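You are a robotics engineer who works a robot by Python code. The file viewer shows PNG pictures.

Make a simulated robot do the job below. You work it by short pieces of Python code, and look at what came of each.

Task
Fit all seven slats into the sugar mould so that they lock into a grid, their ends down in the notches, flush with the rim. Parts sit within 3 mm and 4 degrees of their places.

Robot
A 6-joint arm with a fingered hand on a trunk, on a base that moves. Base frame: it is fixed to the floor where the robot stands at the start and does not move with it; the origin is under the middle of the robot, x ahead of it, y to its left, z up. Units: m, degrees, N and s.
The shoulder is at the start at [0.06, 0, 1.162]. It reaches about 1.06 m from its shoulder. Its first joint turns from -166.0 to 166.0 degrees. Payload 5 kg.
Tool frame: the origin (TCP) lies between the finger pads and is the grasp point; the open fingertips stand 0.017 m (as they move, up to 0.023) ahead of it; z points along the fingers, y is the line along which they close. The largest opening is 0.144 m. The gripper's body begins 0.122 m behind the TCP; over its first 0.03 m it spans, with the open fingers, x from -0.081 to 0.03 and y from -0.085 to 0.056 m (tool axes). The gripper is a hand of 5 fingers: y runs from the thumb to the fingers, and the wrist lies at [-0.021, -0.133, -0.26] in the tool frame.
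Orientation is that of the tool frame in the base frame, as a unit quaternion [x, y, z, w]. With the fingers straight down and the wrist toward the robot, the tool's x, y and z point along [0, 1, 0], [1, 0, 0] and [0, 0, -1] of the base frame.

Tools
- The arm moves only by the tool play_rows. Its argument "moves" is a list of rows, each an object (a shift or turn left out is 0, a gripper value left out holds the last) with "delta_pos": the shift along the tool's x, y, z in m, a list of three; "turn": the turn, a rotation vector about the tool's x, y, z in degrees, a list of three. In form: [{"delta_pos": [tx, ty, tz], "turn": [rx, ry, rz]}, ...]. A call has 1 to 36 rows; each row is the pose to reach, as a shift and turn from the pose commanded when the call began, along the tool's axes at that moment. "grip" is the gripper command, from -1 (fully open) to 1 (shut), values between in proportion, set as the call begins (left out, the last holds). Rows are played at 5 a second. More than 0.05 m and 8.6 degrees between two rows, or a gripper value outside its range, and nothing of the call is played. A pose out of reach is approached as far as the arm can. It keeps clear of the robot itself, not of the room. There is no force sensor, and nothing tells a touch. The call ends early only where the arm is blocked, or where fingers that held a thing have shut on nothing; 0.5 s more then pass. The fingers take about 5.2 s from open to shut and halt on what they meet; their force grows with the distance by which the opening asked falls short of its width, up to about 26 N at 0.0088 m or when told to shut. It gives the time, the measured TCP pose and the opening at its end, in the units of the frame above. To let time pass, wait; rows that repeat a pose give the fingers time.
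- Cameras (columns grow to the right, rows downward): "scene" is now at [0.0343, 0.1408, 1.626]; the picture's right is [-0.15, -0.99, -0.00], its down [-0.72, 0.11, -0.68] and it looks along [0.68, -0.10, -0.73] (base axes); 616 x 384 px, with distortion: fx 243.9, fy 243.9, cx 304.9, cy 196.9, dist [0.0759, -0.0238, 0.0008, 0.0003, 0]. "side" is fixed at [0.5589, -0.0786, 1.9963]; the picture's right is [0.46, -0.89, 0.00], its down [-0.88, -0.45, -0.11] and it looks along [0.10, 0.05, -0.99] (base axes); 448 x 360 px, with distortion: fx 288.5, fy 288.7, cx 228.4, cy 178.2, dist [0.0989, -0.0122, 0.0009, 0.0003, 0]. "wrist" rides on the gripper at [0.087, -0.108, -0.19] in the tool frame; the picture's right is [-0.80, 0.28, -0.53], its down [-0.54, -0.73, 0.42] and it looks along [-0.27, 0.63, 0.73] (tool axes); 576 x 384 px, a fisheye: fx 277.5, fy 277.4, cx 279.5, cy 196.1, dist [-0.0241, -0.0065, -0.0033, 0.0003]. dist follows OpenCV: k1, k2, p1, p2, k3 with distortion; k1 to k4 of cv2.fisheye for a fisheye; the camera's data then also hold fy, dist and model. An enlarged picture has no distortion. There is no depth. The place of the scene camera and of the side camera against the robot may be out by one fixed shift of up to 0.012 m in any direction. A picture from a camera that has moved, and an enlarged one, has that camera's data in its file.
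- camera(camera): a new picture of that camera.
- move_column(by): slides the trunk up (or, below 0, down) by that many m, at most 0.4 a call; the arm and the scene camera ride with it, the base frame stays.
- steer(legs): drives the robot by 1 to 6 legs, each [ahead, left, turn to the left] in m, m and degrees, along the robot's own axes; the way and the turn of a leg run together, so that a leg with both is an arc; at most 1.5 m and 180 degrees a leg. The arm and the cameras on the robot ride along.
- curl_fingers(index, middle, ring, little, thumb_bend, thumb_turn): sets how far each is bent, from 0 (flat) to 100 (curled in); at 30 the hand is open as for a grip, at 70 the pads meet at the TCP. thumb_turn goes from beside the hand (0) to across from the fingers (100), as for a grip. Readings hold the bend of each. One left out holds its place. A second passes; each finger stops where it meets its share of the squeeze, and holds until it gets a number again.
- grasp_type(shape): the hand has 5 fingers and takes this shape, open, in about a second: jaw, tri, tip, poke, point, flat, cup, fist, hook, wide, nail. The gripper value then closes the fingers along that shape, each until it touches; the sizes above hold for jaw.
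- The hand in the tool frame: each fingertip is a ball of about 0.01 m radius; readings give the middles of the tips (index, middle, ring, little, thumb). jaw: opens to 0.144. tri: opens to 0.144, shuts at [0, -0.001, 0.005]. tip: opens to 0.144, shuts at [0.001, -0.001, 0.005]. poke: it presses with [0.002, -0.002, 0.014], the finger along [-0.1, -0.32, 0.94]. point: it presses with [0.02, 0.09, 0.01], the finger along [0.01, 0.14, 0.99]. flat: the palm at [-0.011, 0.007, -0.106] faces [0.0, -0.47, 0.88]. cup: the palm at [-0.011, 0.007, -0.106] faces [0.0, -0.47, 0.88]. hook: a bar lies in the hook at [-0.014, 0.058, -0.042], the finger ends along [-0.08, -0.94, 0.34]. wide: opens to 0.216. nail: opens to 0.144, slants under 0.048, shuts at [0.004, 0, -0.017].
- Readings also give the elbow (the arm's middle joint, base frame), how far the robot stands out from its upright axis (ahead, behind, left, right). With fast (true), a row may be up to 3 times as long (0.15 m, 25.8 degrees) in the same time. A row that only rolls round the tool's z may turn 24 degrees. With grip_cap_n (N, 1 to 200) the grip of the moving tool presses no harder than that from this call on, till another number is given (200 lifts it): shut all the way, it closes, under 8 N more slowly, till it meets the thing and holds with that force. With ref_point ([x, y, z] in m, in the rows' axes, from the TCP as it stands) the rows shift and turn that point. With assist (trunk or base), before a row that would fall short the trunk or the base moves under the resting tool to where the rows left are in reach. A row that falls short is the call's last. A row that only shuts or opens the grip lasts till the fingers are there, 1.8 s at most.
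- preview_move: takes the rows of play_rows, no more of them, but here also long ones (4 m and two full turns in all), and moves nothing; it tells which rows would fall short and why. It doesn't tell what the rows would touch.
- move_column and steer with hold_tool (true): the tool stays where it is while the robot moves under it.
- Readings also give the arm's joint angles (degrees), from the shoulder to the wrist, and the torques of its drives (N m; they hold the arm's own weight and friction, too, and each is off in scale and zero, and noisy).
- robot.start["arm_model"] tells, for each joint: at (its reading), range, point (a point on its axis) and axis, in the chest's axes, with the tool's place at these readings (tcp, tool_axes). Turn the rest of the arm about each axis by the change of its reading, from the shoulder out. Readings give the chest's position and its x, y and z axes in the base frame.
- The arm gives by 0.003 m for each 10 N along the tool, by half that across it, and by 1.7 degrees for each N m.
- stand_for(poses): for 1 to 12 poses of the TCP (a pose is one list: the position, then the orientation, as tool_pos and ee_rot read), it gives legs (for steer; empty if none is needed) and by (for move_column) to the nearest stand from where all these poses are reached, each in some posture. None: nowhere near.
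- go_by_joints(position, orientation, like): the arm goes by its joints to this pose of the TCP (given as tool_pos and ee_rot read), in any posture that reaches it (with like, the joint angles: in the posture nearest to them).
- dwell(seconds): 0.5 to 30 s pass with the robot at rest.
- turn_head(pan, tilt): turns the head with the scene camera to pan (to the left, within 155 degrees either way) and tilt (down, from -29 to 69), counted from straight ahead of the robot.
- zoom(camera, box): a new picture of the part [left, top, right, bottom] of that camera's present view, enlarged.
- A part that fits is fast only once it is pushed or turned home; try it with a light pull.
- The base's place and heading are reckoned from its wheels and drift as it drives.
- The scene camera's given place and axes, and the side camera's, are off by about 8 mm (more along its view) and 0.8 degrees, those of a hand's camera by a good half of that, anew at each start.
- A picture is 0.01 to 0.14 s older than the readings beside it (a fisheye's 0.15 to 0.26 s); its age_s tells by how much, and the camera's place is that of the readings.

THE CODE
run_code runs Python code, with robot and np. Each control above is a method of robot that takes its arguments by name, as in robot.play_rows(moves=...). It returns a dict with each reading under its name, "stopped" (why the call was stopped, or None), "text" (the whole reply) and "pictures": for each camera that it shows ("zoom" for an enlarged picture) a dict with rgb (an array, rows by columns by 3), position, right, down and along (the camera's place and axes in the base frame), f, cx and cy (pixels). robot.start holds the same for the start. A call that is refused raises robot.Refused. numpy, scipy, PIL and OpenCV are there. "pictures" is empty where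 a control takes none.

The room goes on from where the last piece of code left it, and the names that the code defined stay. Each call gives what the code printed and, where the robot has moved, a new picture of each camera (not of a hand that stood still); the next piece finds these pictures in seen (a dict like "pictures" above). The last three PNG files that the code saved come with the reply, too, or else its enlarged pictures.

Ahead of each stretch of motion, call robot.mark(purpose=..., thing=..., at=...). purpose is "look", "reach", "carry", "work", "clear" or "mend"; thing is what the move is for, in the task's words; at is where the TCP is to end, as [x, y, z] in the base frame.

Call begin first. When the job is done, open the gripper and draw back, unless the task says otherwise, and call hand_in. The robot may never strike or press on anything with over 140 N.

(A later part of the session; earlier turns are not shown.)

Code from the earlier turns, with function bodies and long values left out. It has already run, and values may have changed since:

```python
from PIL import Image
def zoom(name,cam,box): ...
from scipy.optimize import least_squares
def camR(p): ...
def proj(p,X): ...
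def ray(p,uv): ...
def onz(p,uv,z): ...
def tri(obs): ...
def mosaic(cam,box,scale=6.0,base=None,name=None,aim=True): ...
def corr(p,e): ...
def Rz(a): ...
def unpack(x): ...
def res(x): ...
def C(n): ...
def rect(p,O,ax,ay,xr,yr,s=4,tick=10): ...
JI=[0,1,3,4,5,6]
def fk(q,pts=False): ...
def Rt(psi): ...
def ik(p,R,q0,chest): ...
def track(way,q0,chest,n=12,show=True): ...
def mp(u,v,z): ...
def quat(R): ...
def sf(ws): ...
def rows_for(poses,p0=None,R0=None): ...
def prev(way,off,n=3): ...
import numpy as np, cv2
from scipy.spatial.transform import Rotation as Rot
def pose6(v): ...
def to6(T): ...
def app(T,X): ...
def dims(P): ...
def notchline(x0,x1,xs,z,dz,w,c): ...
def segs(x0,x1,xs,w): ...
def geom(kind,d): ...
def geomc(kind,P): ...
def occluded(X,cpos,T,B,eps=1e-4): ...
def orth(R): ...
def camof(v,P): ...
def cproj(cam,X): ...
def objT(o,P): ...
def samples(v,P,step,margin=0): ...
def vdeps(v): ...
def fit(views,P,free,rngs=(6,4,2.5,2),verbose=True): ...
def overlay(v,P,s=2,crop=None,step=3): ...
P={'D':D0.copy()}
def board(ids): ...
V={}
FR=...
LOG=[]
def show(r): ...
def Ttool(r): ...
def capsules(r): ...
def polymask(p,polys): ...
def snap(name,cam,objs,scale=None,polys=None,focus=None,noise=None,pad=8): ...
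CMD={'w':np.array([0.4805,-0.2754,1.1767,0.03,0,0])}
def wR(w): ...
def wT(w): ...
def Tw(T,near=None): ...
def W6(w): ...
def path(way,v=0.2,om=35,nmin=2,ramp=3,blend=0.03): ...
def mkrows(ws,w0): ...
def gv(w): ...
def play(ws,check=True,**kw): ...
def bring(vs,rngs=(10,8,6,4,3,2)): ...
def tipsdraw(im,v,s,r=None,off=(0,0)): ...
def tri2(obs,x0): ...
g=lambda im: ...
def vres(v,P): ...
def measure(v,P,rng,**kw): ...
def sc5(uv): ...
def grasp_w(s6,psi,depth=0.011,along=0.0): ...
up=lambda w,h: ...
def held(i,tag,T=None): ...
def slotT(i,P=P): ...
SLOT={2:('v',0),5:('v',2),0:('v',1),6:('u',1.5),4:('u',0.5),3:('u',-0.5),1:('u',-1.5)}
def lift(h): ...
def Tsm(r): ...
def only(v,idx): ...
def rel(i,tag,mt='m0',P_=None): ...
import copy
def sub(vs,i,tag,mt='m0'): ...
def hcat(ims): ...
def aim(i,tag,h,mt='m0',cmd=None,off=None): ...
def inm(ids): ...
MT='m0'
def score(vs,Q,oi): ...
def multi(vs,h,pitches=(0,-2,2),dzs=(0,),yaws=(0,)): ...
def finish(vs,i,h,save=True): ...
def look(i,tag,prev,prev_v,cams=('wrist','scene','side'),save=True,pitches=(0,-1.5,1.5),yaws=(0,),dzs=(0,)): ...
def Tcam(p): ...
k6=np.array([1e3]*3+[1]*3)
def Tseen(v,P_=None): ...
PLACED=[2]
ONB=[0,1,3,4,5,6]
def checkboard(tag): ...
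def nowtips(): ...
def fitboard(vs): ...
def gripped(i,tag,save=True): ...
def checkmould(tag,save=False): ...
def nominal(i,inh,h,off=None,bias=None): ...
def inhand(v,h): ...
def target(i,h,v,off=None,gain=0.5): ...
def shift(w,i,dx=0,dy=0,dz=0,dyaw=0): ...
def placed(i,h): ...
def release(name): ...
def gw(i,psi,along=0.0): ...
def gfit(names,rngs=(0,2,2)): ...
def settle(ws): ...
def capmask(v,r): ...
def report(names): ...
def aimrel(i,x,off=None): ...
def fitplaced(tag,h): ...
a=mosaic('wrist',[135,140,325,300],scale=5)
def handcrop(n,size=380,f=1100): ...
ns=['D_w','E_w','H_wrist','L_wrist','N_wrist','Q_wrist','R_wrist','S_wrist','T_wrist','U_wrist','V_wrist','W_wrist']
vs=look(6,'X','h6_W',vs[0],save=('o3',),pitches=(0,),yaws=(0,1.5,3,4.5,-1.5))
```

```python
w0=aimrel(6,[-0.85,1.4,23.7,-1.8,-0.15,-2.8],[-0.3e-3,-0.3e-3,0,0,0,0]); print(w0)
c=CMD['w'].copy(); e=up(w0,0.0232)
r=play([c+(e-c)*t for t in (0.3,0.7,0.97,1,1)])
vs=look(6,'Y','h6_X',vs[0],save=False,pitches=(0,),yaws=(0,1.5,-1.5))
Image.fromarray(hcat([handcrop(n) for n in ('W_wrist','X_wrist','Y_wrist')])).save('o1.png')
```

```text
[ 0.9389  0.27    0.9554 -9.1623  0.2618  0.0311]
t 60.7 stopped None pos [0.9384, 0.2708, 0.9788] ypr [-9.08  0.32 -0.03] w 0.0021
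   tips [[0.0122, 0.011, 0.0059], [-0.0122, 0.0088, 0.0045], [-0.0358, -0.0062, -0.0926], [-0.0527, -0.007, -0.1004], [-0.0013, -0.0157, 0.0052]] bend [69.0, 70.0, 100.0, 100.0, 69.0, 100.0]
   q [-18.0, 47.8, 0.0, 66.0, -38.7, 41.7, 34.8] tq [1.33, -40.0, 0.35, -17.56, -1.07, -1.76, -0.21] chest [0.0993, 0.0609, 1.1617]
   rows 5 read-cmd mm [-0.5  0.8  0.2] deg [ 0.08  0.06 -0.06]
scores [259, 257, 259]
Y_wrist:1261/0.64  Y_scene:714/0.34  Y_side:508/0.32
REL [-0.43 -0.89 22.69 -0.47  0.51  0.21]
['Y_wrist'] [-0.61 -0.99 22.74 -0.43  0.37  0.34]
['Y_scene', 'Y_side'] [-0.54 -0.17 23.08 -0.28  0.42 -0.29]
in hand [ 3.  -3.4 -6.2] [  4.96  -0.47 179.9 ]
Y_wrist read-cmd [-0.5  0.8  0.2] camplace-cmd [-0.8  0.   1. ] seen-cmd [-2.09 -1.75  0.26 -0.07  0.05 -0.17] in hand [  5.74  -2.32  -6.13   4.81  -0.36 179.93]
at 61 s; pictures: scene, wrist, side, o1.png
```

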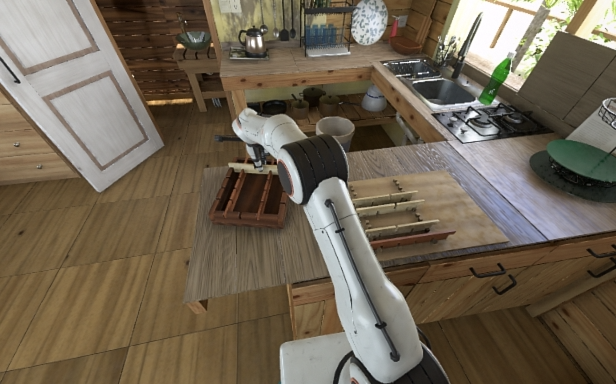

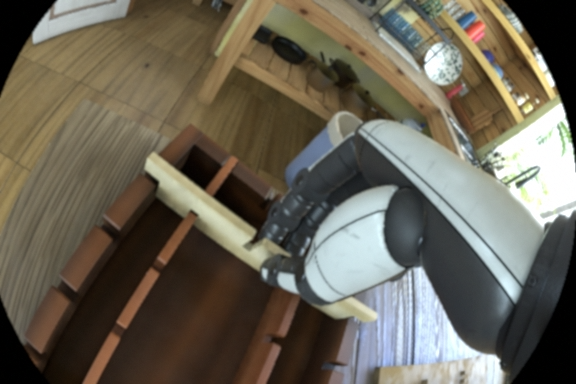

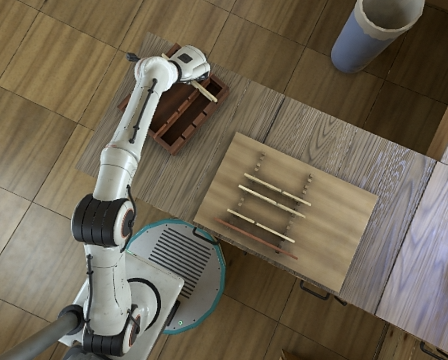

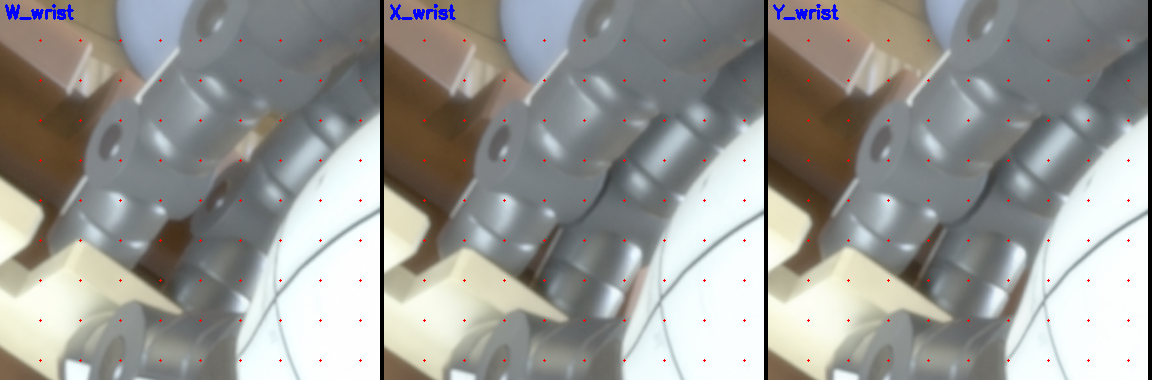

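```python
w0=aimrel(6,[-0.5,-0.45,22.9,-0.3,0.3,0],[-0.3e-3,-0.3e-3,0,0,0,0])
r=play([up(w0,h*1e-3) for h in (22,19.5,16.5,14.2,14,14)])
vs=look(6,'Z','h6_Y',vs[0],save=('o2',),pitches=(0,-1.5,1.5),yaws=(0,))
```

```text
t 61.9 stopped None pos [0.9383, 0.27, 0.9699] ypr [-9.08  0.19  0.31] w 0.0022
   tips [[0.0122, 0.011, 0.0059], [-0.0122, 0.0088, 0.0045], [-0.0358, -0.0062, -0.0926], [-0.0527, -0.007, -0.1004], [-0.0013, -0.0157, 0.0052]] bend [69.0, 70.0, 100.0, 100.0, 69.0, 100.0]
   q [-17.8, 48.3, 0.0, 66.4, -38.2, 40.3, 35.4] tq [1.37, -40.02, 0.63, -17.75, -0.93, -1.89, -0.2] chest [0.0994, 0.0608, 1.1617]
   rows 6 read-cmd mm [-0.6 -0.3  0.2] deg [-0.22 -0.05 -0.02]
scores [250, 250, 250]
Z_wrist:1275/0.65  Z_scene:717/0.34  Z_side:519/0.35
REL [-0.86 -0.62 14.78 -0.1  -0.69  0.28]
['Z_wrist'] [-0.93 -0.57 14.99 -0.07 -0.74  0.35]
['Z_scene', 'Z_side'] [-0.9  -0.53 14.57 -0.06 -0.8  -0.04]
in hand [ 3.4 -3.8 -7.1] [   4.58    0.38 -179.91]
Z_wrist read-cmd [-0.6 -0.3  0.2] camplace-cmd [-1.2 -0.9  0.1] seen-cmd [-2.41 -2.16  1.24 -0.3   0.08  0.01] in hand [  5.58  -2.25  -6.12   4.5    0.36 179.96]
at 62 s; pictures: scene, wrist, side, o2.png
```

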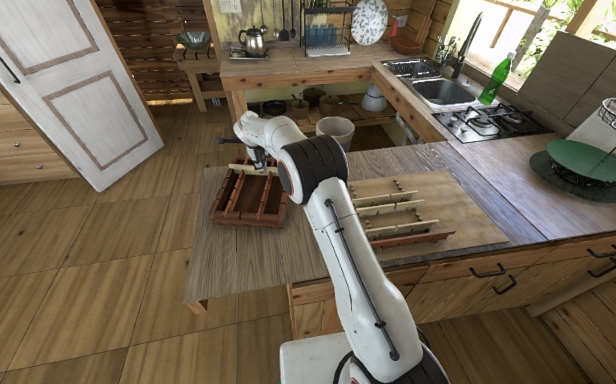

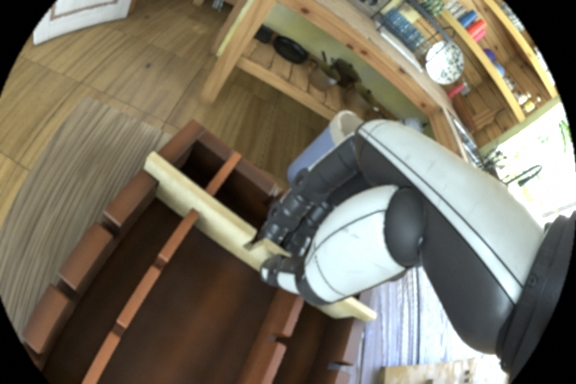

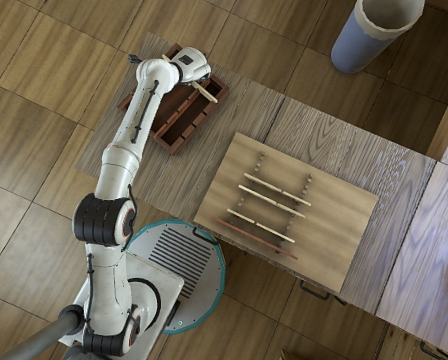

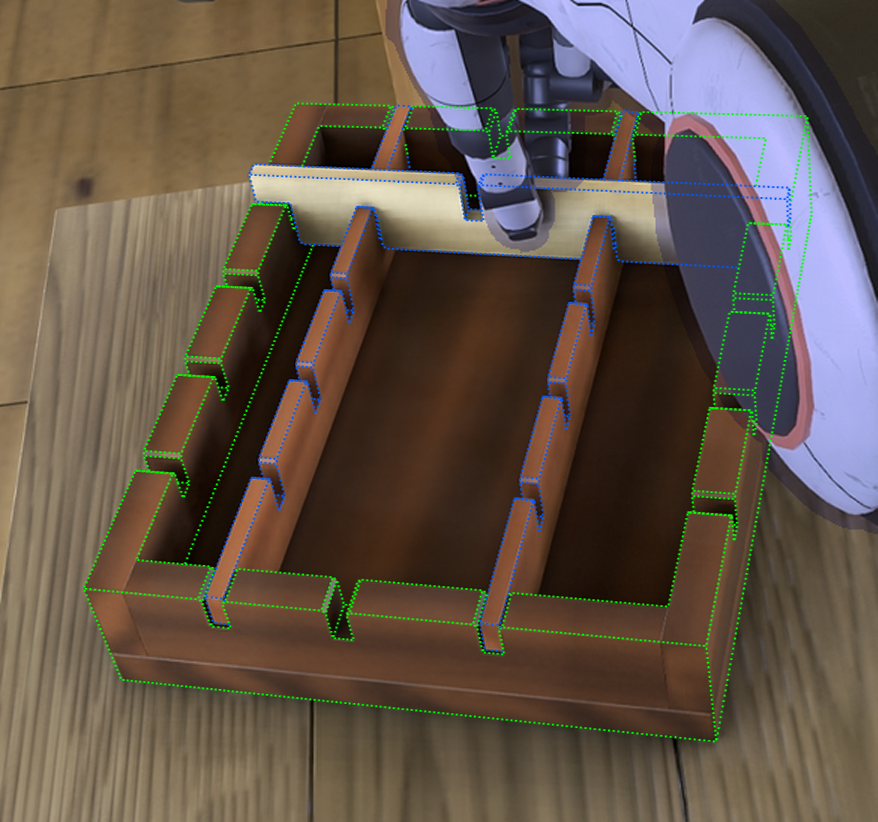

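```python
w1=shift(w0,6,dx=0.0004,dy=0.0004,dyaw=0.1); w1[5]-=0.3
r=play([up(w1,h*1e-3) for h in (13,10,6,2,-1.2,-2,-2)])
vs=look(6,'AA','h6_Z',vs[0],save=('o2',),pitches=(0,-1.5,1),dzs=(0,0.002))
```

```text
t 63.4 stopped None pos [0.9382, 0.2723, 0.9551] ypr [-8.76  0.32 -0.02] w 0.0021
   tips [[0.0122, 0.011, 0.0059], [-0.0122, 0.0088, 0.0045], [-0.0358, -0.0062, -0.0926], [-0.0527, -0.007, -0.1004], [-0.0013, -0.0157, 0.0052]] bend [69.0, 70.0, 100.0, 100.0, 69.0, 100.0]
   q [-18.0, 49.3, 0.0, 66.7, -39.0, 39.1, 36.7] tq [1.79, -37.11, 0.8, -16.61, -0.98, -1.18, -0.3] chest [0.0992, 0.0608, 1.1617]
   rows 7 read-cmd mm [-0.4  1.5  1.4] deg [ 0.    0.09 -0.05]
scores [144, 139, 144, 139, 138, 139]
AA_wrist:923/1.07  AA_scene:692/0.49  AA_side:510/0.40
REL [ 0.38 -0.61 -0.09 -0.38  0.35  0.16]
['AA_wrist'] [-0.06 -1.04 -0.55 -0.4   0.3   0.58]
['AA_scene', 'AA_side'] [-0.26  0.12  0.28 -0.07 -0.09  0.25]
in hand [ 2.4 -3.2 -7.1] [  5.19  -0.3  179.86]
AA_wrist read-cmd [-0.4  1.5  1.4] camplace-cmd [0.5 1.3 2.1] seen-cmd [-1.68 -1.58  1.98 -0.37  0.07 -0.44] in hand [  5.62  -2.42  -6.58   4.82   0.08 179.91]
at 63 s; pictures: scene, wrist, side, o2.png
```

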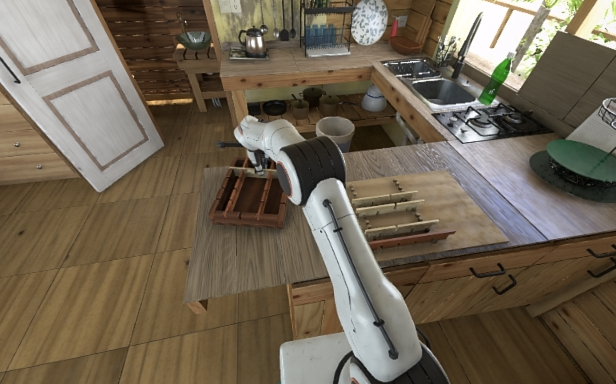

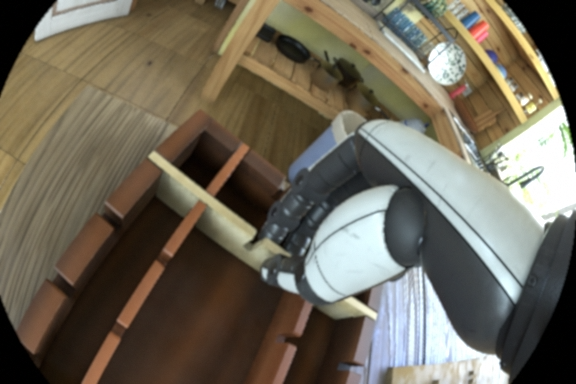

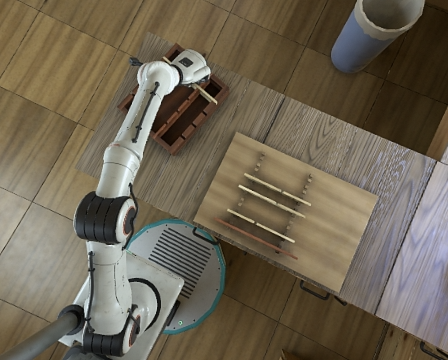

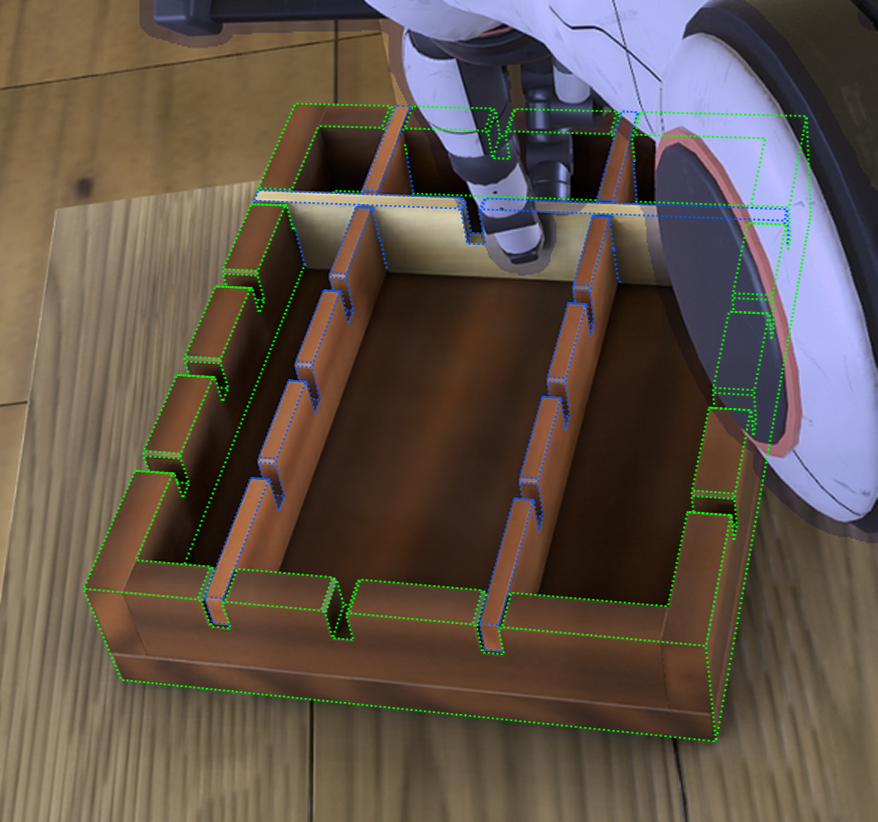

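```python
placed(6,'h6_AA'); P['p6']=to6(slotT(6))
TILT=-3.0
Q,Q0=checkboard('AA_b')
ch=[0.0975,0.0595,1.162,0.06]
def jtrack(ws,q):
    out=[]
    for w in ws:
        q,e=ik(w[:3],wR(w),q,ch); out.append(np.r_[q[JI],e])
    return np.array(out)
for i in (3,4):
    wg=gw(i,-178.35,along=-0.007)
    ws=settle(path([up(CMD['w'],0.075),up(wg,0.075),wg],v=0.2,om=40,blend=0.04,ramp=3))
    print(len(ws),robot.preview_move(moves=mkrows(ws,CMD['w']))['text'][:300])
    J=jtrack(ws,np.array(LOG[-1]['joint angles'])); print(np.c_[np.array(ws)[:,:4],J].round(2) if i==4 else np.abs(np.diff(J,axis=0)).max(0))
Image.fromarray(overlay(V['AA_wrist'],P,0.8,step=4)).save('o1.png')
```

```text
0 [ 0.1 -0.   0. ] | 1 [-0.  -0.1  0. ] | 3 [-0.3  0.  -0. ] | 4 [-0.1 -0.   0. ] | 
29 every row is in reach
fingertips at the last pose, as now bent (base frame): [[0.66, -0.201, 0.944], [0.661, -0.177, 0.943], [0.681, -0.152, 1.041], [0.681, -0.135, 1.047], [0.685, -0.187, 0.942]]
[3.365  2.9882 2.9326 6.045  5.2634 8.799  0.    ]
29 every row is in reach
fingertips at the last pose, as now bent (base frame): [[0.708, -0.199, 0.943], [0.709, -0.175, 0.943], [0.729, -0.151, 1.04], [0.729, -0.134, 1.047], [0.733, -0.186, 0.942]]
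[[   0.94    0.27    0.96   -8.76  -17.89   49.31   66.33  -38.82   39.49   36.17    0.  ]
 [   0.94    0.27    0.98   -8.76  -17.89   48.01   65.67  -38.07   41.52   34.01    0.  ]
 [   0.94    0.27    1.01  -10.35  -17.9    45.73   64.93  -38.53   45.46   32.85    0.  ]
 [   0.93    0.25    1.03  -18.22  -17.92   43.14   67.21  -44.48   49.93   41.33    0.  ]
 [   0.92    0.22    1.03  -26.15  -17.85   41.76   69.45  -49.75   53.8    49.77    0.  ]
 [   0.91    0.2     1.03  -34.09  -17.66   40.89   71.    -53.99   58.29   56.84    0.  ]
 [   0.9     0.18    1.03  -42.02  -17.33   40.39   71.91  -57.32   63.24   62.67    0.  ]
 [   0.89    0.16    1.03  -49.95  -16.83   40.24   72.26  -59.93   68.48   67.5     0.  ]
 [   0.87    0.14    1.03  -57.88  -16.13   40.37   72.13  -61.99   73.89   71.54    0.  ]
 [   0.86    0.12    1.03  -65.81  -15.23   40.76   71.58  -63.64   79.39   74.95    0.  ]
 [   0.85    0.1     1.03  -73.74  -14.12   41.36   70.66  -65.     84.92   77.86    0.  ]
 [   0.84    0.07    1.03  -81.67  -12.8    42.16   69.43  -66.15   90.45   80.35    0.  ]
 [   0.83    0.05    1.03  -89.61  -11.27   43.11   67.93  -67.17   95.96   82.49    0.  ]
 [   0.82    0.03    1.03  -97.54   -9.52   44.2    66.18  -68.11  101.45   84.33    0.  ]
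 [   0.81    0.01    1.03 -105.47   -7.58   45.41   64.22  -69.03  106.91   85.9     0.  ]
 [   0.8    -0.01    1.03 -113.4    -5.44   46.73   62.06  -69.98  112.36   87.23    0.  ]
 [   0.79   -0.03    1.02 -121.33   -3.12   48.15   59.72  -70.99  117.82   88.31    0.  ]
 [   0.78   -0.06    1.02 -129.26   -0.64   49.66   57.21  -72.13  123.34   89.13    0.  ]
 [   0.77   -0.08    1.02 -137.2     1.99   51.27   54.51  -73.47  128.97   89.67    0.  ]
 [   0.76   -0.1     1.02 -145.13    4.76   52.98   51.63  -75.09  134.8    89.83    0.  ]
 [   0.75   -0.12    1.02 -153.06    7.66   54.8    48.52  -77.15  140.98   89.51    0.  ]
 [   0.74   -0.14    1.02 -160.99   10.66   56.75   45.16  -79.96  147.79   88.41    0.  ]
 [   0.73   -0.16    1.02 -168.92   13.75   58.9    41.56  -83.86  155.54   86.23    0.  ]
 [   0.72   -0.18    1.01 -176.77   16.89   61.63   38.89  -84.67  159.78   87.39    0.  ]
 [   0.72   -0.19    0.97 -178.35   17.52   63.37   40.27  -76.52  151.64   96.38    0.  ]
 [   0.72   -0.19    0.95 -178.35   17.52   64.42   41.15  -72.59  147.12  100.6     0.  ]
 [   0.72   -0.19    0.95 -178.35   17.52   64.78   41.35  -71.57  145.91  101.7     0.  ]
 [   0.72   -0.19    0.95 -178.35   17.52   64.81   41.37  -71.49  145.82  101.79    0.  ]
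 [   0.72   -0.19    0.95 -178.35   17.52   64.81   41.37  -71.47  145.79  101.81    0.  ]]
at 63 s; pictures: scene, wrist, side, o1.png
```

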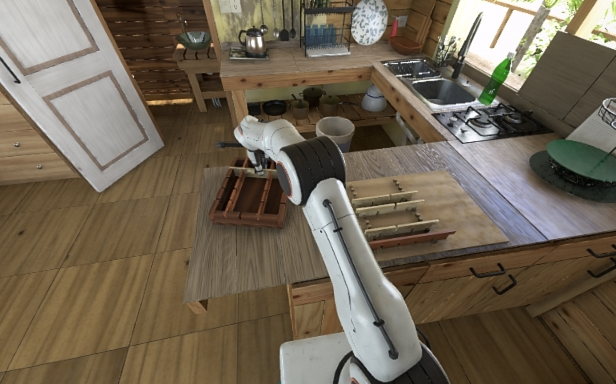

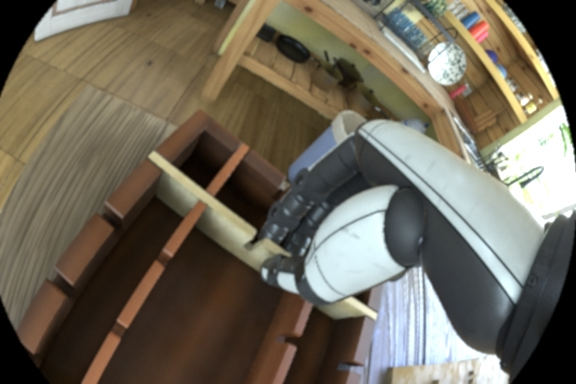

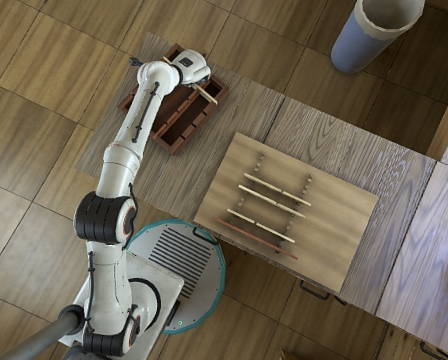

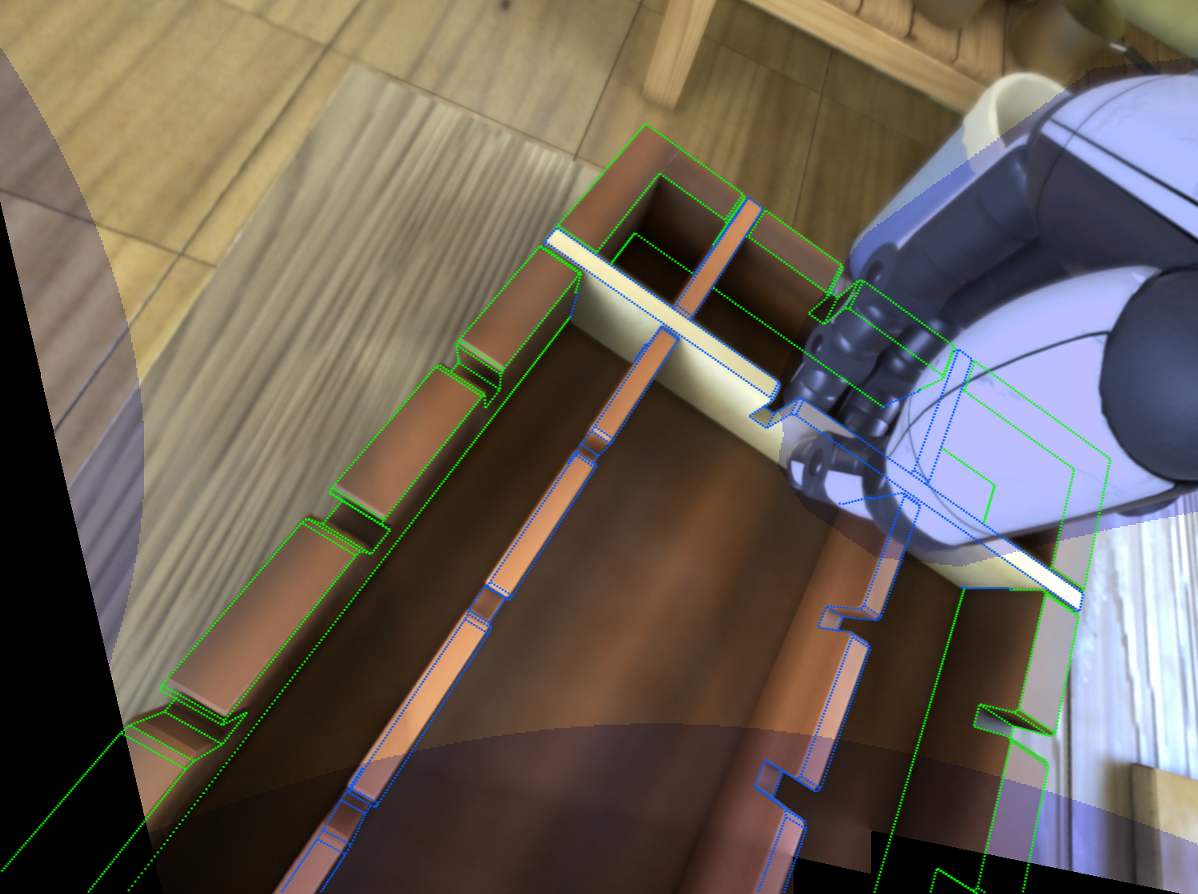

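```python
def setnoise(v,Tt):
    """set the view's noise so that the tool is seen at Tt"""
    nn=v['noise']
    def f(x):
        P[nn]=x.copy(); T=np.linalg.inv(Tt)@Tseen(v); return np.r_[T[:3,3]*1e3,Rot.from_matrix(T[:3,:3]).as_rotvec()*300]
    P[nn]=least_squares(f,np.zeros(6),x_scale=[.1]*3+[.001]*3).x
def locate(v,idx,biases=()):
    nn=v['noise']; c=v['r']['cmd']; best=[]
    for b in [None]+list(biases):
        if b is None: P[nn]=np.zeros(6)
        else: setnoise(v,wT(c+np.array(b)))
        fit([only(v,idx)],P,{nn:(P[nn].copy(),[.1]*3+[.002]*3)},rngs=(10,8,6,4,3,2) if b is None else (6,4,3,2),verbose=False)
        best.append((sum(score([v],P,oi) for oi in idx),P[nn].copy()))
    print('locate',[round(b[0]) for b in best]); P[nn]=max(best,key=lambda b:b[0])[1]
def seenbias(v): c=v['r']['cmd']; return Tw(Tseen(v),c[3])-c
wg=gw(3,-178.35,along=-0.007)
ws=settle(path([up(CMD['w'],0.075),up(wg,0.075),up(wg,0.028)],v=0.2,om=40,blend=0.04,ramp=3))
release('first short slat, seated')
robot.mark(purpose='reach',thing='second short slat',at=[float(a) for a in wg[:3]])
r=play(ws)
v=snap('AB_wrist','wrist',board(ONB),scale=2.5,pad=15); locate(v,range(len(ONB)),[np.r_[a,b,0,0,0,0]*1e-3 for a,b in ((0,0),(3,0),(-3,0),(0,3),(0,-3))])
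report([('AB_wrist','s3')]); fitboard([dict(v)])
Image.fromarray(tipsdraw(overlay(v,P,1),v,1)).save('o1.png')
d,Q=checkmould('AB',save=True)
```

```text
t 64.9 stopped None pos [0.9385, 0.2724, 0.9537] ypr [-8.76  0.41  0.05] w 0.0198
   tips [[0.0137, 0.0185, 0.0047], [-0.012, 0.0187, 0.0055], [-0.0359, -0.01, -0.0818], [-0.0523, -0.0105, -0.0905], [0.0004, -0.0208, 0.0044]] bend [65.0, 65.0, 97.0, 98.0, 64.0, 100.0]
   q [-18.0, 49.4, 0.0, 66.8, -39.1, 39.0, 36.8] tq [0.86, -39.36, 0.95, -18.1, -0.91, -1.73, -0.21] chest [0.0994, 0.0608, 1.1617]
   rows 1 read-cmd mm [-0.1  1.6  0. ] deg [0.   0.17 0.02]
t 71.9 stopped None pos [0.6708, -0.1882, 0.9775] ypr [-178.46   -3.32    0.04] w 0.0193
   tips [[0.0137, 0.0185, 0.0047], [-0.012, 0.0187, 0.0055], [-0.0346, -0.0101, -0.0791], [-0.0515, -0.0131, -0.0878], [-0.0006, -0.0204, 0.0045]] bend [65.0, 65.0, 95.0, 96.0, 65.0, 100.0]
   q [18.7, 51.7, 0.0, 60.7, -62.9, 133.9, 111.1] tq [0.74, -35.91, 0.56, -13.17, -0.92, 0.74, -0.1] chest [0.0984, 0.0587, 1.1622]
   rows 29 read-cmd mm [0.  1.  1.4] deg [-0.11 -0.32  0.04]
locate [503, 246, 121, 505, 314, 189]
AB_wrist read-cmd [0.  1.  1.4] camplace-cmd [-2.3  0.8  1.8] seen-cmd [-2.08  2.63  2.04 -0.19 -0.1   0.09] in hand [   9.64   -2.75   23.93   -0.19   -0.09 -176.74]
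s0 [ 0.4  0.1  0.1 -0.   0.   0.8]
s1 [0.8 0.  0.5 0.1 0.  0.6]
s3 [ 0.2 -0.1  0.3  0.  -0.1 -0.8]
s4 [ 0.2  0.   0.5  0.  -0.1 -0.3]
mould moved [-0.03 -0.06  0.    0.04  0.    0.  ]
  slat 2 [-0.14  0.5   0.11  0.03  0.02 -1.77]
  slat 5 [ 0.03  0.43  0.2   0.05  0.04 -1.79]
  slat 6 [ 0.19  0.44  0.21 -0.03  0.06 -0.5 ]
at 72 s; pictures: scene, wrist, side, o1.png, o3.png
```

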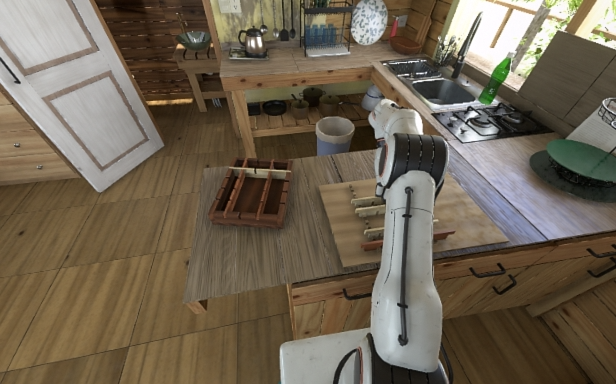

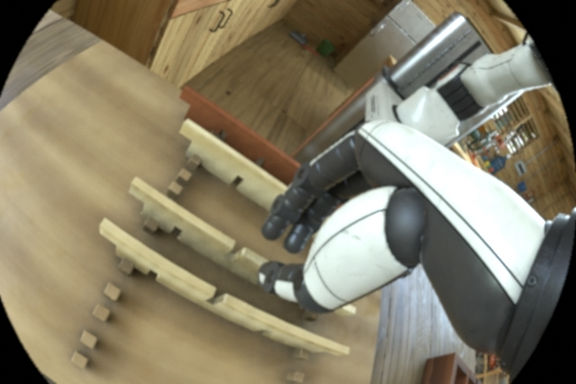

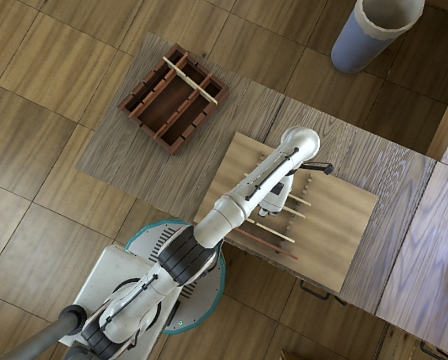

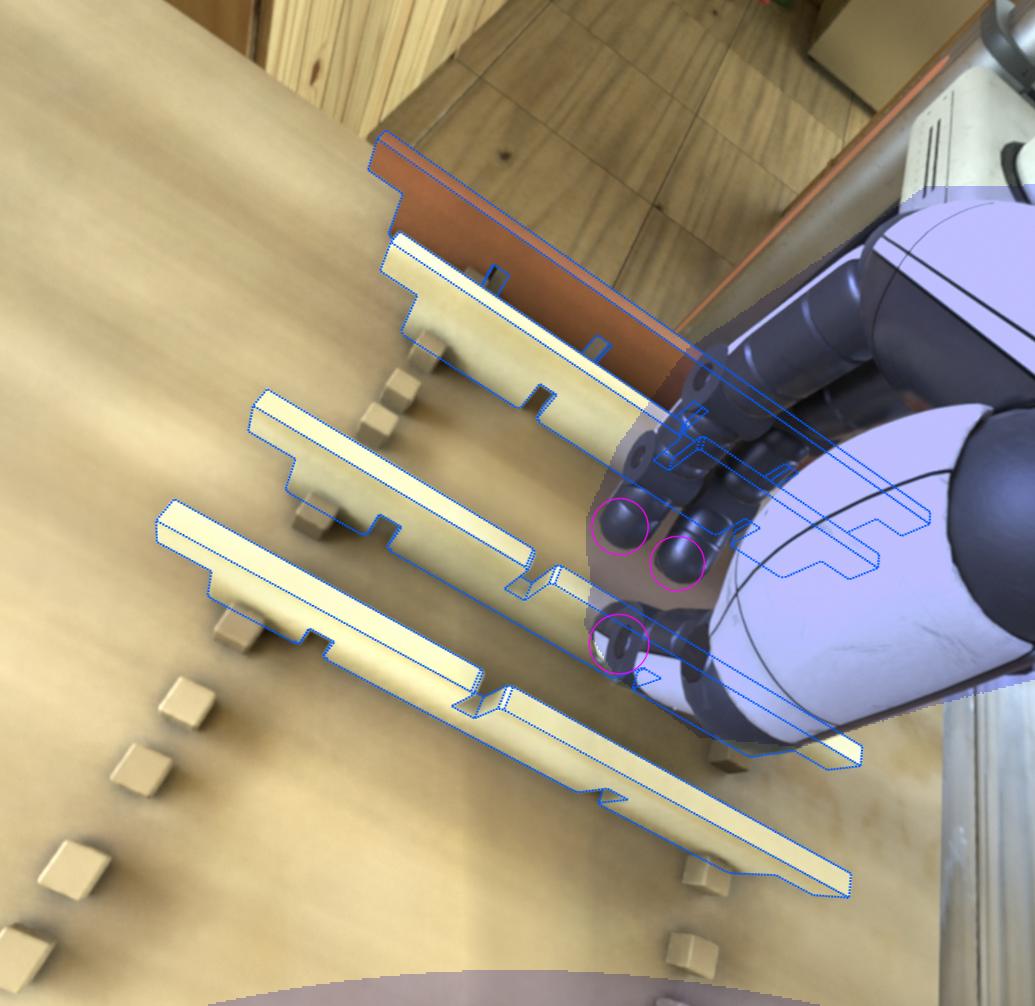

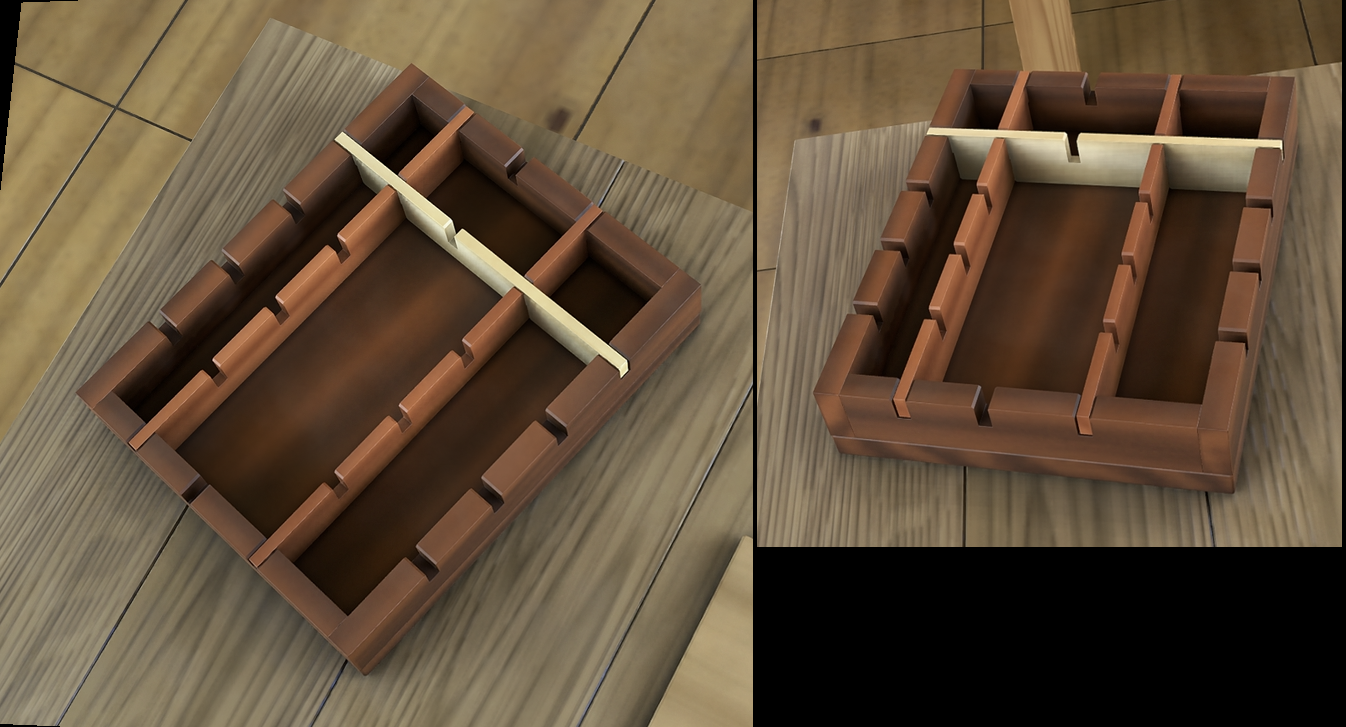

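```python
for i in PLACED: P['p%d'%i]=to6(slotT(i)); FR['p%d'%i]=(to6(slotT(i)),[.0005,.0005,.0003,.15,.1,1.0])
BFLIP=seenbias(V['AB_wrist'])*[1,1,0.85,1,0,0]+[0.0003,0,0,0,0,0]
wg=gw(3,-178.35,along=-0.006)-BFLIP
r=play(path([up(wg,0.024),wg],v=0.07,om=15,blend=0.005,ramp=2))
r=play([wg],grip=1,grip_cap_n=10)
def gripped(i,tag,bias,save=True):
    h='h%d_%s'%(i,tag); P[h]=P['s%d'%i].copy(); FR[h]=(P[h].copy(),[.01,.01,.01,3,3,6])
    if i in ONB: ONB.remove(i)
    ob=board(ONB)+[held(i,h)]
    near=[o for o in ob if abs(P[o['pose']][0]-P[h][0])<0.11]
    v=snap(tag+'_wrist','wrist',ob,scale=2.5,focus=near,pad=20)
    locate(v,range(len(ob)),[bias])
    multi([v],h,pitches=(0,),yaws=(0,-1,1)); fit([v],P,{h:FR[h],v['noise']:(P[v['noise']].copy(),[.1]*3+[.001]*3)},rngs=(3,2))
    print('moved by grip',((P[h]-P['s%d'%i])*k6).round(2)); report([(v['name'],h)])
    if ONB: fitboard([dict(v)])
    if save: Image.fromarray(hcat([overlay(v,P,0.8,step=4),handcrop(v['name'])])).save('o1.png')
    return v
vg=gripped(3,'AC',BFLIP)
```

```text
t 73.3 stopped None pos [0.6724, -0.1908, 0.9476] ypr [-177.97   -2.92   -0.05] w 0.0193
   tips [[0.0137, 0.0185, 0.0047], [-0.012, 0.0187, 0.0055], [-0.0346, -0.0101, -0.0791], [-0.0515, -0.0131, -0.0878], [-0.0006, -0.0204, 0.0045]] bend [65.0, 65.0, 95.0, 96.0, 65.0, 100.0]
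   q [18.9, 53.8, 0.0, 61.3, -59.6, 128.6, 114.7] tq [0.83, -36.3, 0.42, -13.41, -0.77, 0.83, -0.2] chest [0.0984, 0.0586, 1.1622]
   rows 5 read-cmd mm [-0.2  2.1  1.2] deg [ 0.19  0.08 -0.05]
t 74.8 stopped None pos [0.6724, -0.1908, 0.9475] ypr [-177.97   -2.92   -0.05] w 0.0049
   tips [[0.0124, 0.0102, 0.0056], [-0.0132, 0.0119, 0.0047], [-0.0351, -0.0099, -0.0861], [-0.0513, -0.0096, -0.0955], [0.0001, -0.0126, 0.0042]] bend [69.0, 70.0, 99.0, 100.0, 68.0, 100.0]
   q [18.9, 53.8, 0.0, 61.3, -59.5, 128.6, 114.7] tq [1.29, -36.23, 0.39, -13.46, -0.9, 0.83, -0.21] chest [0.0984, 0.0586, 1.1621]
   rows 1 read-cmd mm [-0.2  2.1  1.1] deg [ 0.19  0.08 -0.05]
locate [446, 445]
scores [146, 146, 146]
AC_wrist:953/0.39
moved by grip [ 1.29  0.44  0.65  0.28 -0.21 -0.86]
AC_wrist read-cmd [-0.2  2.1  1.1] camplace-cmd [-1.5  1.3  0.1] seen-cmd [-2.05  3.79  1.2   0.04  0.23  0.09] in hand [   6.77   -0.59   -7.21   -0.04    0.12 -177.92]
s0 [0.1 0.1 0.  0.  0.  1. ]
s1 [ 1.  -0.   0.6  0.1  0.   1. ]
s4 [ 0.2 -0.   0.4  0.  -0.1 -0.4]
at 75 s; pictures: scene, wrist, side, o1.png
```

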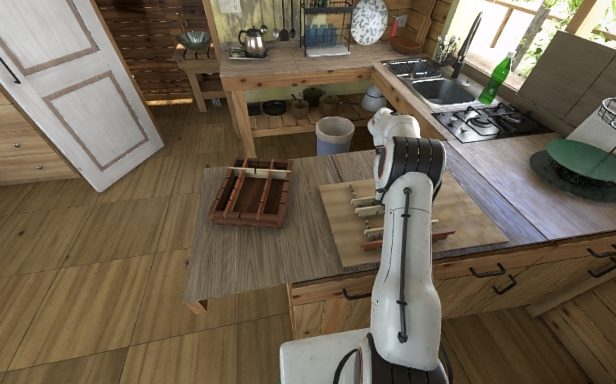

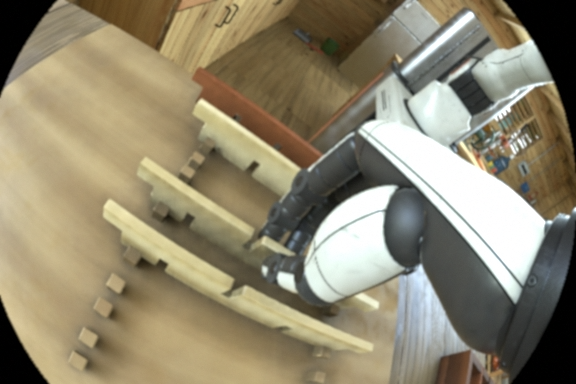

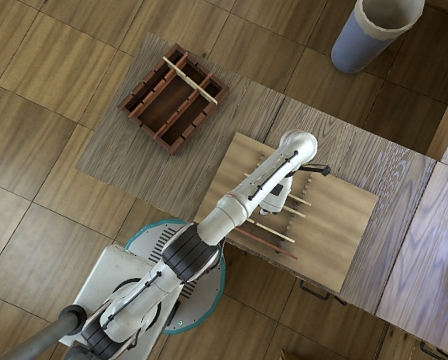

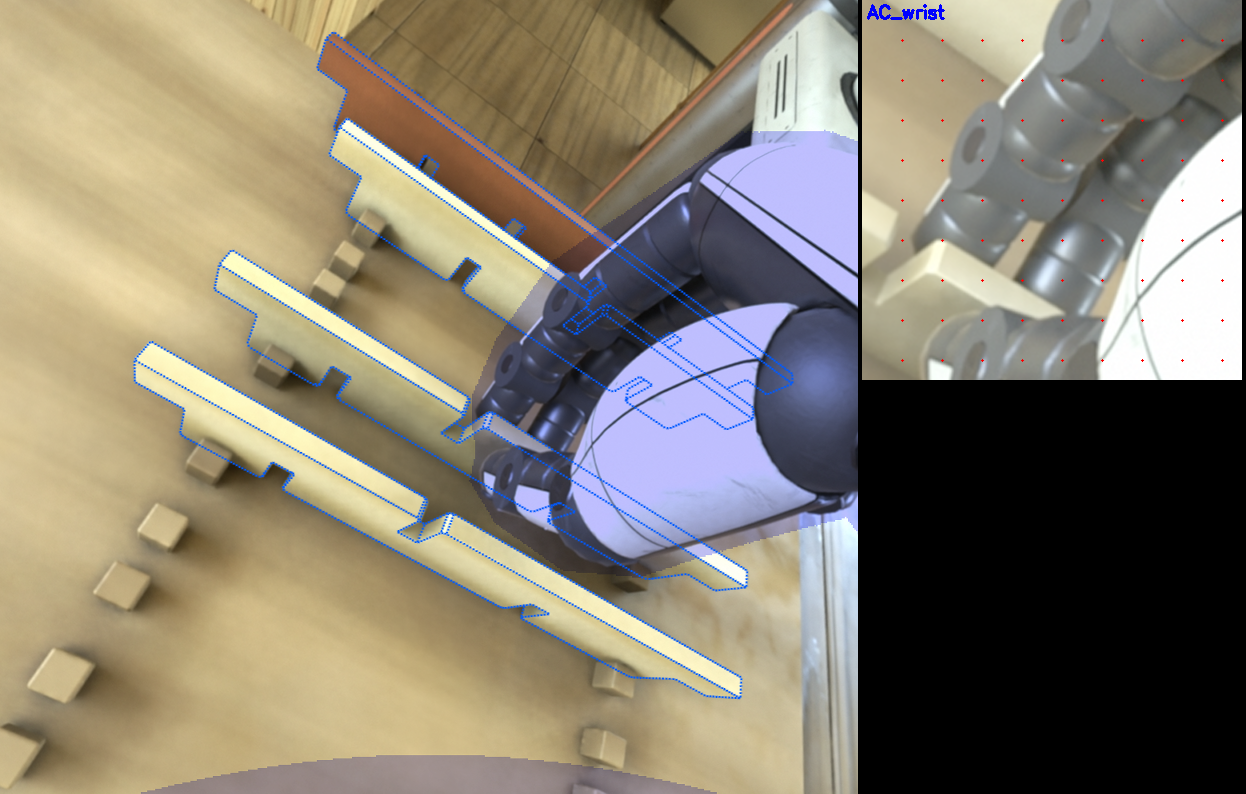

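```python
SLOT[3]=('u',0.5); SLOT[4]=('u',-0.5)
BL=np.array([-2.3e-3,-1.6e-3,0.4e-3,0,0.1,-0.1])
OFF=[-0.0001,0,0,0,0,0]
def look(i,tag,prev,prev_v,bias=None,save=True,pitches=(0,-1.5,1.5),yaws=(0,),dzs=(0,)):
    h='h%d_%s'%(i,tag); inh=inhand(prev_v,prev); bias=seenbias(prev_v) if bias is None else bias
    P[h]=to6(wT(CMD['w']+bias)@inh); FR[h]=(P[h].copy(),[.01,.01,.01,3,3,6])
    ob=[dict(kind='mould',pose=MT)]+inm(PLACED)+[held(i,h)]
    vs=[snap(tag+'_'+c,c,ob,scale=2.5 if c=='wrist' else 6) for c in ('wrist','scene','side')]
    locate(vs[0],range(len(ob)-1),[bias,bias+[0,0,0.002,0,0,0]])
    fit([only(vs[1],range(len(ob)-1))],P,{vs[1]['noise']:(np.zeros(6),[.1]*3+[.001]*3)},rngs=(6,4,3,2),verbose=False)
    P[h]=to6(Tseen(vs[0])@inh)
    multi(vs,h,pitches,dzs,yaws); finish(vs,i,h,save); report([(vs[0]['name'],h)])
    return vs
wp=nominal(3,inhand(vg,'h3_AC'),0.049,off=OFF,bias=BL); print(wp)
robot.mark(purpose='carry',thing='second short slat',at=[float(a) for a in up(wp,-0.049)[:3]])
r=play(settle(path([up(CMD['w'],0.088),up(wp,0.035),wp],v=0.2,om=40,blend=0.04,ramp=5)))
vs=look(3,'AD','h3_AC',vg,bias=BL,save=('o2',),pitches=(0,),yaws=(0,-1.5,1.5,-3,3))
```

```text
[  0.8782   0.2837   1.0037 -13.6124  -2.1605  -0.022 ]
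t 82.1 stopped None pos [0.8796, 0.2844, 1.0033] ypr [-13.65  -2.27   0.11] w 0.003
   tips [[0.0127, 0.011, 0.006], [-0.0128, 0.0111, 0.005], [-0.0346, -0.0055, -0.0933], [-0.0531, -0.0071, -0.1], [0.0002, -0.0126, 0.0042]] bend [69.0, 70.0, 100.0, 100.0, 69.0, 100.0]
   q [-22.4, 36.9, 0.0, 81.7, -51.0, 40.5, 54.1] tq [1.53, -36.57, 0.93, -17.75, -1.19, -1.42, -0.26] chest [0.0985, 0.0594, 1.1619]
   rows 30 read-cmd mm [ 1.4  0.7 -0.4] deg [-0.04 -0.11  0.13]
locate [578, 580, 580]
scores [266, 265, 266, 85, 266]
AD_wrist:1218/0.88  AD_scene:680/0.50  AD_side:654/0.37
REL [ 1.37 -0.26 48.26  0.14  0.4  -0.73]
['AD_wrist'] [ 1.6  -0.06 48.43  0.12  0.54 -0.67]
['AD_scene', 'AD_side'] [ 1.14 -0.25 48.31  0.1   0.38 -0.95]
in hand [ 5.1 -3.4 -7.4] [  -0.24   -0.51 -178.44]
AD_wrist read-cmd [ 1.4  0.7 -0.4] camplace-cmd [-0.5 -0.3 -0.2] seen-cmd [-1.58 -0.63  0.03 -0.15 -0.06 -0.03] in hand [   7.14   -0.81   -6.83   -0.35   -0.34 -178.49]
at 82 s; pictures: scene, wrist, side, o2.png
```

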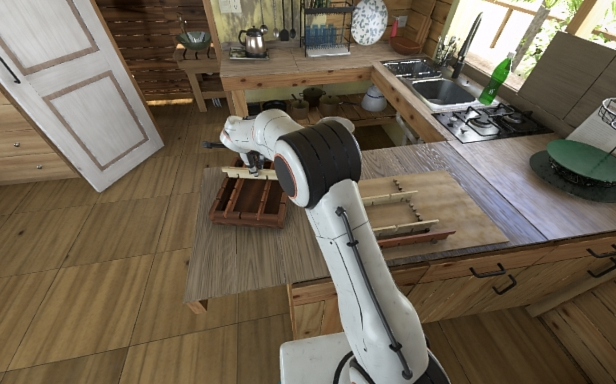

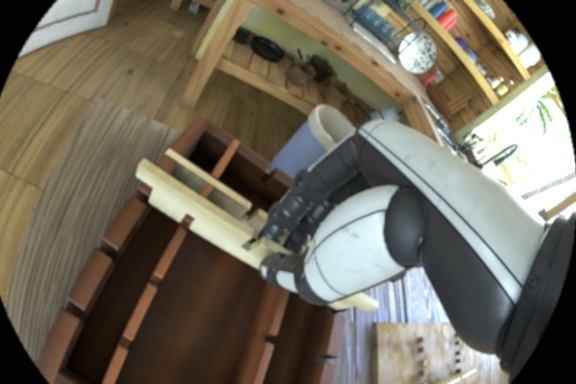

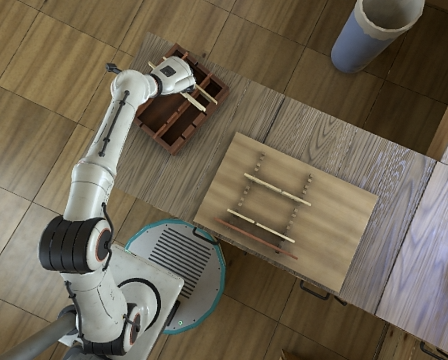

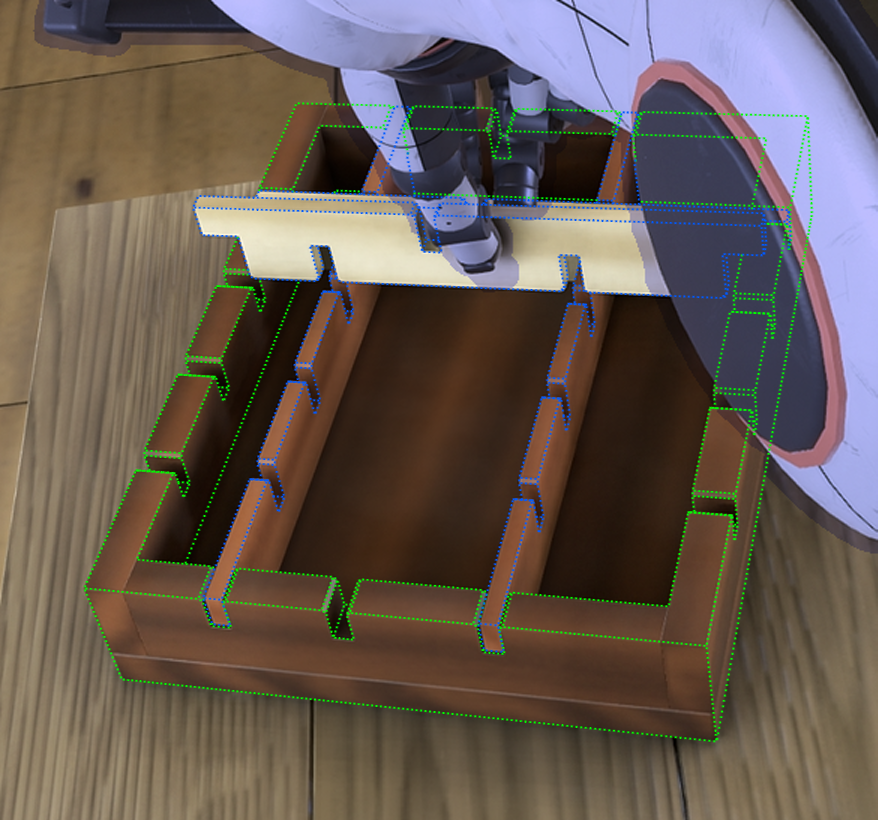

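```python
def updplaced(tag,h):
    Q=fitplaced(tag,h)
    for k in ['p%d'%i for i in PLACED]+[h,'n_'+tag+'_wrist','n_'+tag+'_scene']: P[k]=Q[k].copy()
updplaced('AD','h3_AD'); finish(vs,3,'h3_AD',save=False)
x=rel(3,'h3_AD'); assert np.abs(x-[1.3,-0.2,48.3,0.1,0.4,-0.7]).max()<0.8
x[0]-=0.25
OFF=[-0.0002,0.0001,0,0,0,0]
w0=aimrel(3,x,OFF)
r=play([up(w0,h*1e-3) for h in (47,44.5,40,35,30.5,28.3,28,28)])
vs=look(3,'AE','h3_AD',vs[0],save=('o2',))
```

```text
AD slat 2 [-0.12  0.41 -0.06  0.07  0.02 -1.64]
AD slat 5 [ 0.    0.28  0.09  0.17  0.04 -0.85]
AD slat 6 [ 0.28  0.27  0.05 -0.    0.01 -0.57]
   mould [0.04 0.03 0.   0.03 0.   0.  ]
AD_wrist:1220/0.68  AD_scene:681/0.40  AD_side:649/0.31
REL [ 1.2  -0.29 48.25  0.15  0.38 -0.71]
['AD_wrist'] [ 1.37 -0.17 48.49  0.15  0.44 -0.57]
['AD_scene', 'AD_side'] [ 1.02 -0.26 48.28  0.1   0.38 -0.95]
in hand [ 4.9 -3.3 -7.4] [  -0.25   -0.49 -178.42]
t 83.8 stopped None pos [0.8772, 0.2825, 0.9831] ypr [-13.65  -1.34   0.41] w 0.003
   tips [[0.0127, 0.011, 0.006], [-0.0128, 0.0111, 0.005], [-0.0346, -0.0055, -0.0933], [-0.0531, -0.0071, -0.1], [0.0002, -0.0126, 0.0042]] bend [69.0, 70.0, 100.0, 100.0, 69.0, 100.0]
   q [-21.9, 38.2, 0.0, 82.2, -50.5, 38.7, 55.0] tq [0.91, -36.19, 0.84, -17.58, -1.35, -1.43, -0.18] chest [0.0985, 0.0594, 1.1619]
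   rows 8 read-cmd mm [-0.2 -0.2 -0.3] deg [0.13 0.11 0.05]
locate [593, 593, 593]
scores [214, 214, 214]
AE_wrist:1236/0.74  AE_scene:661/0.35  AE_side:642/0.32
REL [-1.49  0.57 29.17 -0.11  0.31 -0.21]
['AE_wrist'] [-1.58  0.81 29.95  0.01  0.04 -0.01]
['AE_scene', 'AE_side'] [-1.54  0.51 28.5  -0.08  0.08 -0.59]
in hand [ 4.7 -2.4 -8.4] [   0.02   -0.72 -178.86]
AE_wrist read-cmd [-0.2 -0.2 -0.3] camplace-cmd [-0.5 -0.7  0.6] seen-cmd [-2.41 -2.52  1.28  0.11  0.12 -0.1 ] in hand [   7.47   -0.87   -6.77    0.     -0.57 -178.87]
at 84 s; pictures: scene, wrist, side, o2.png
```

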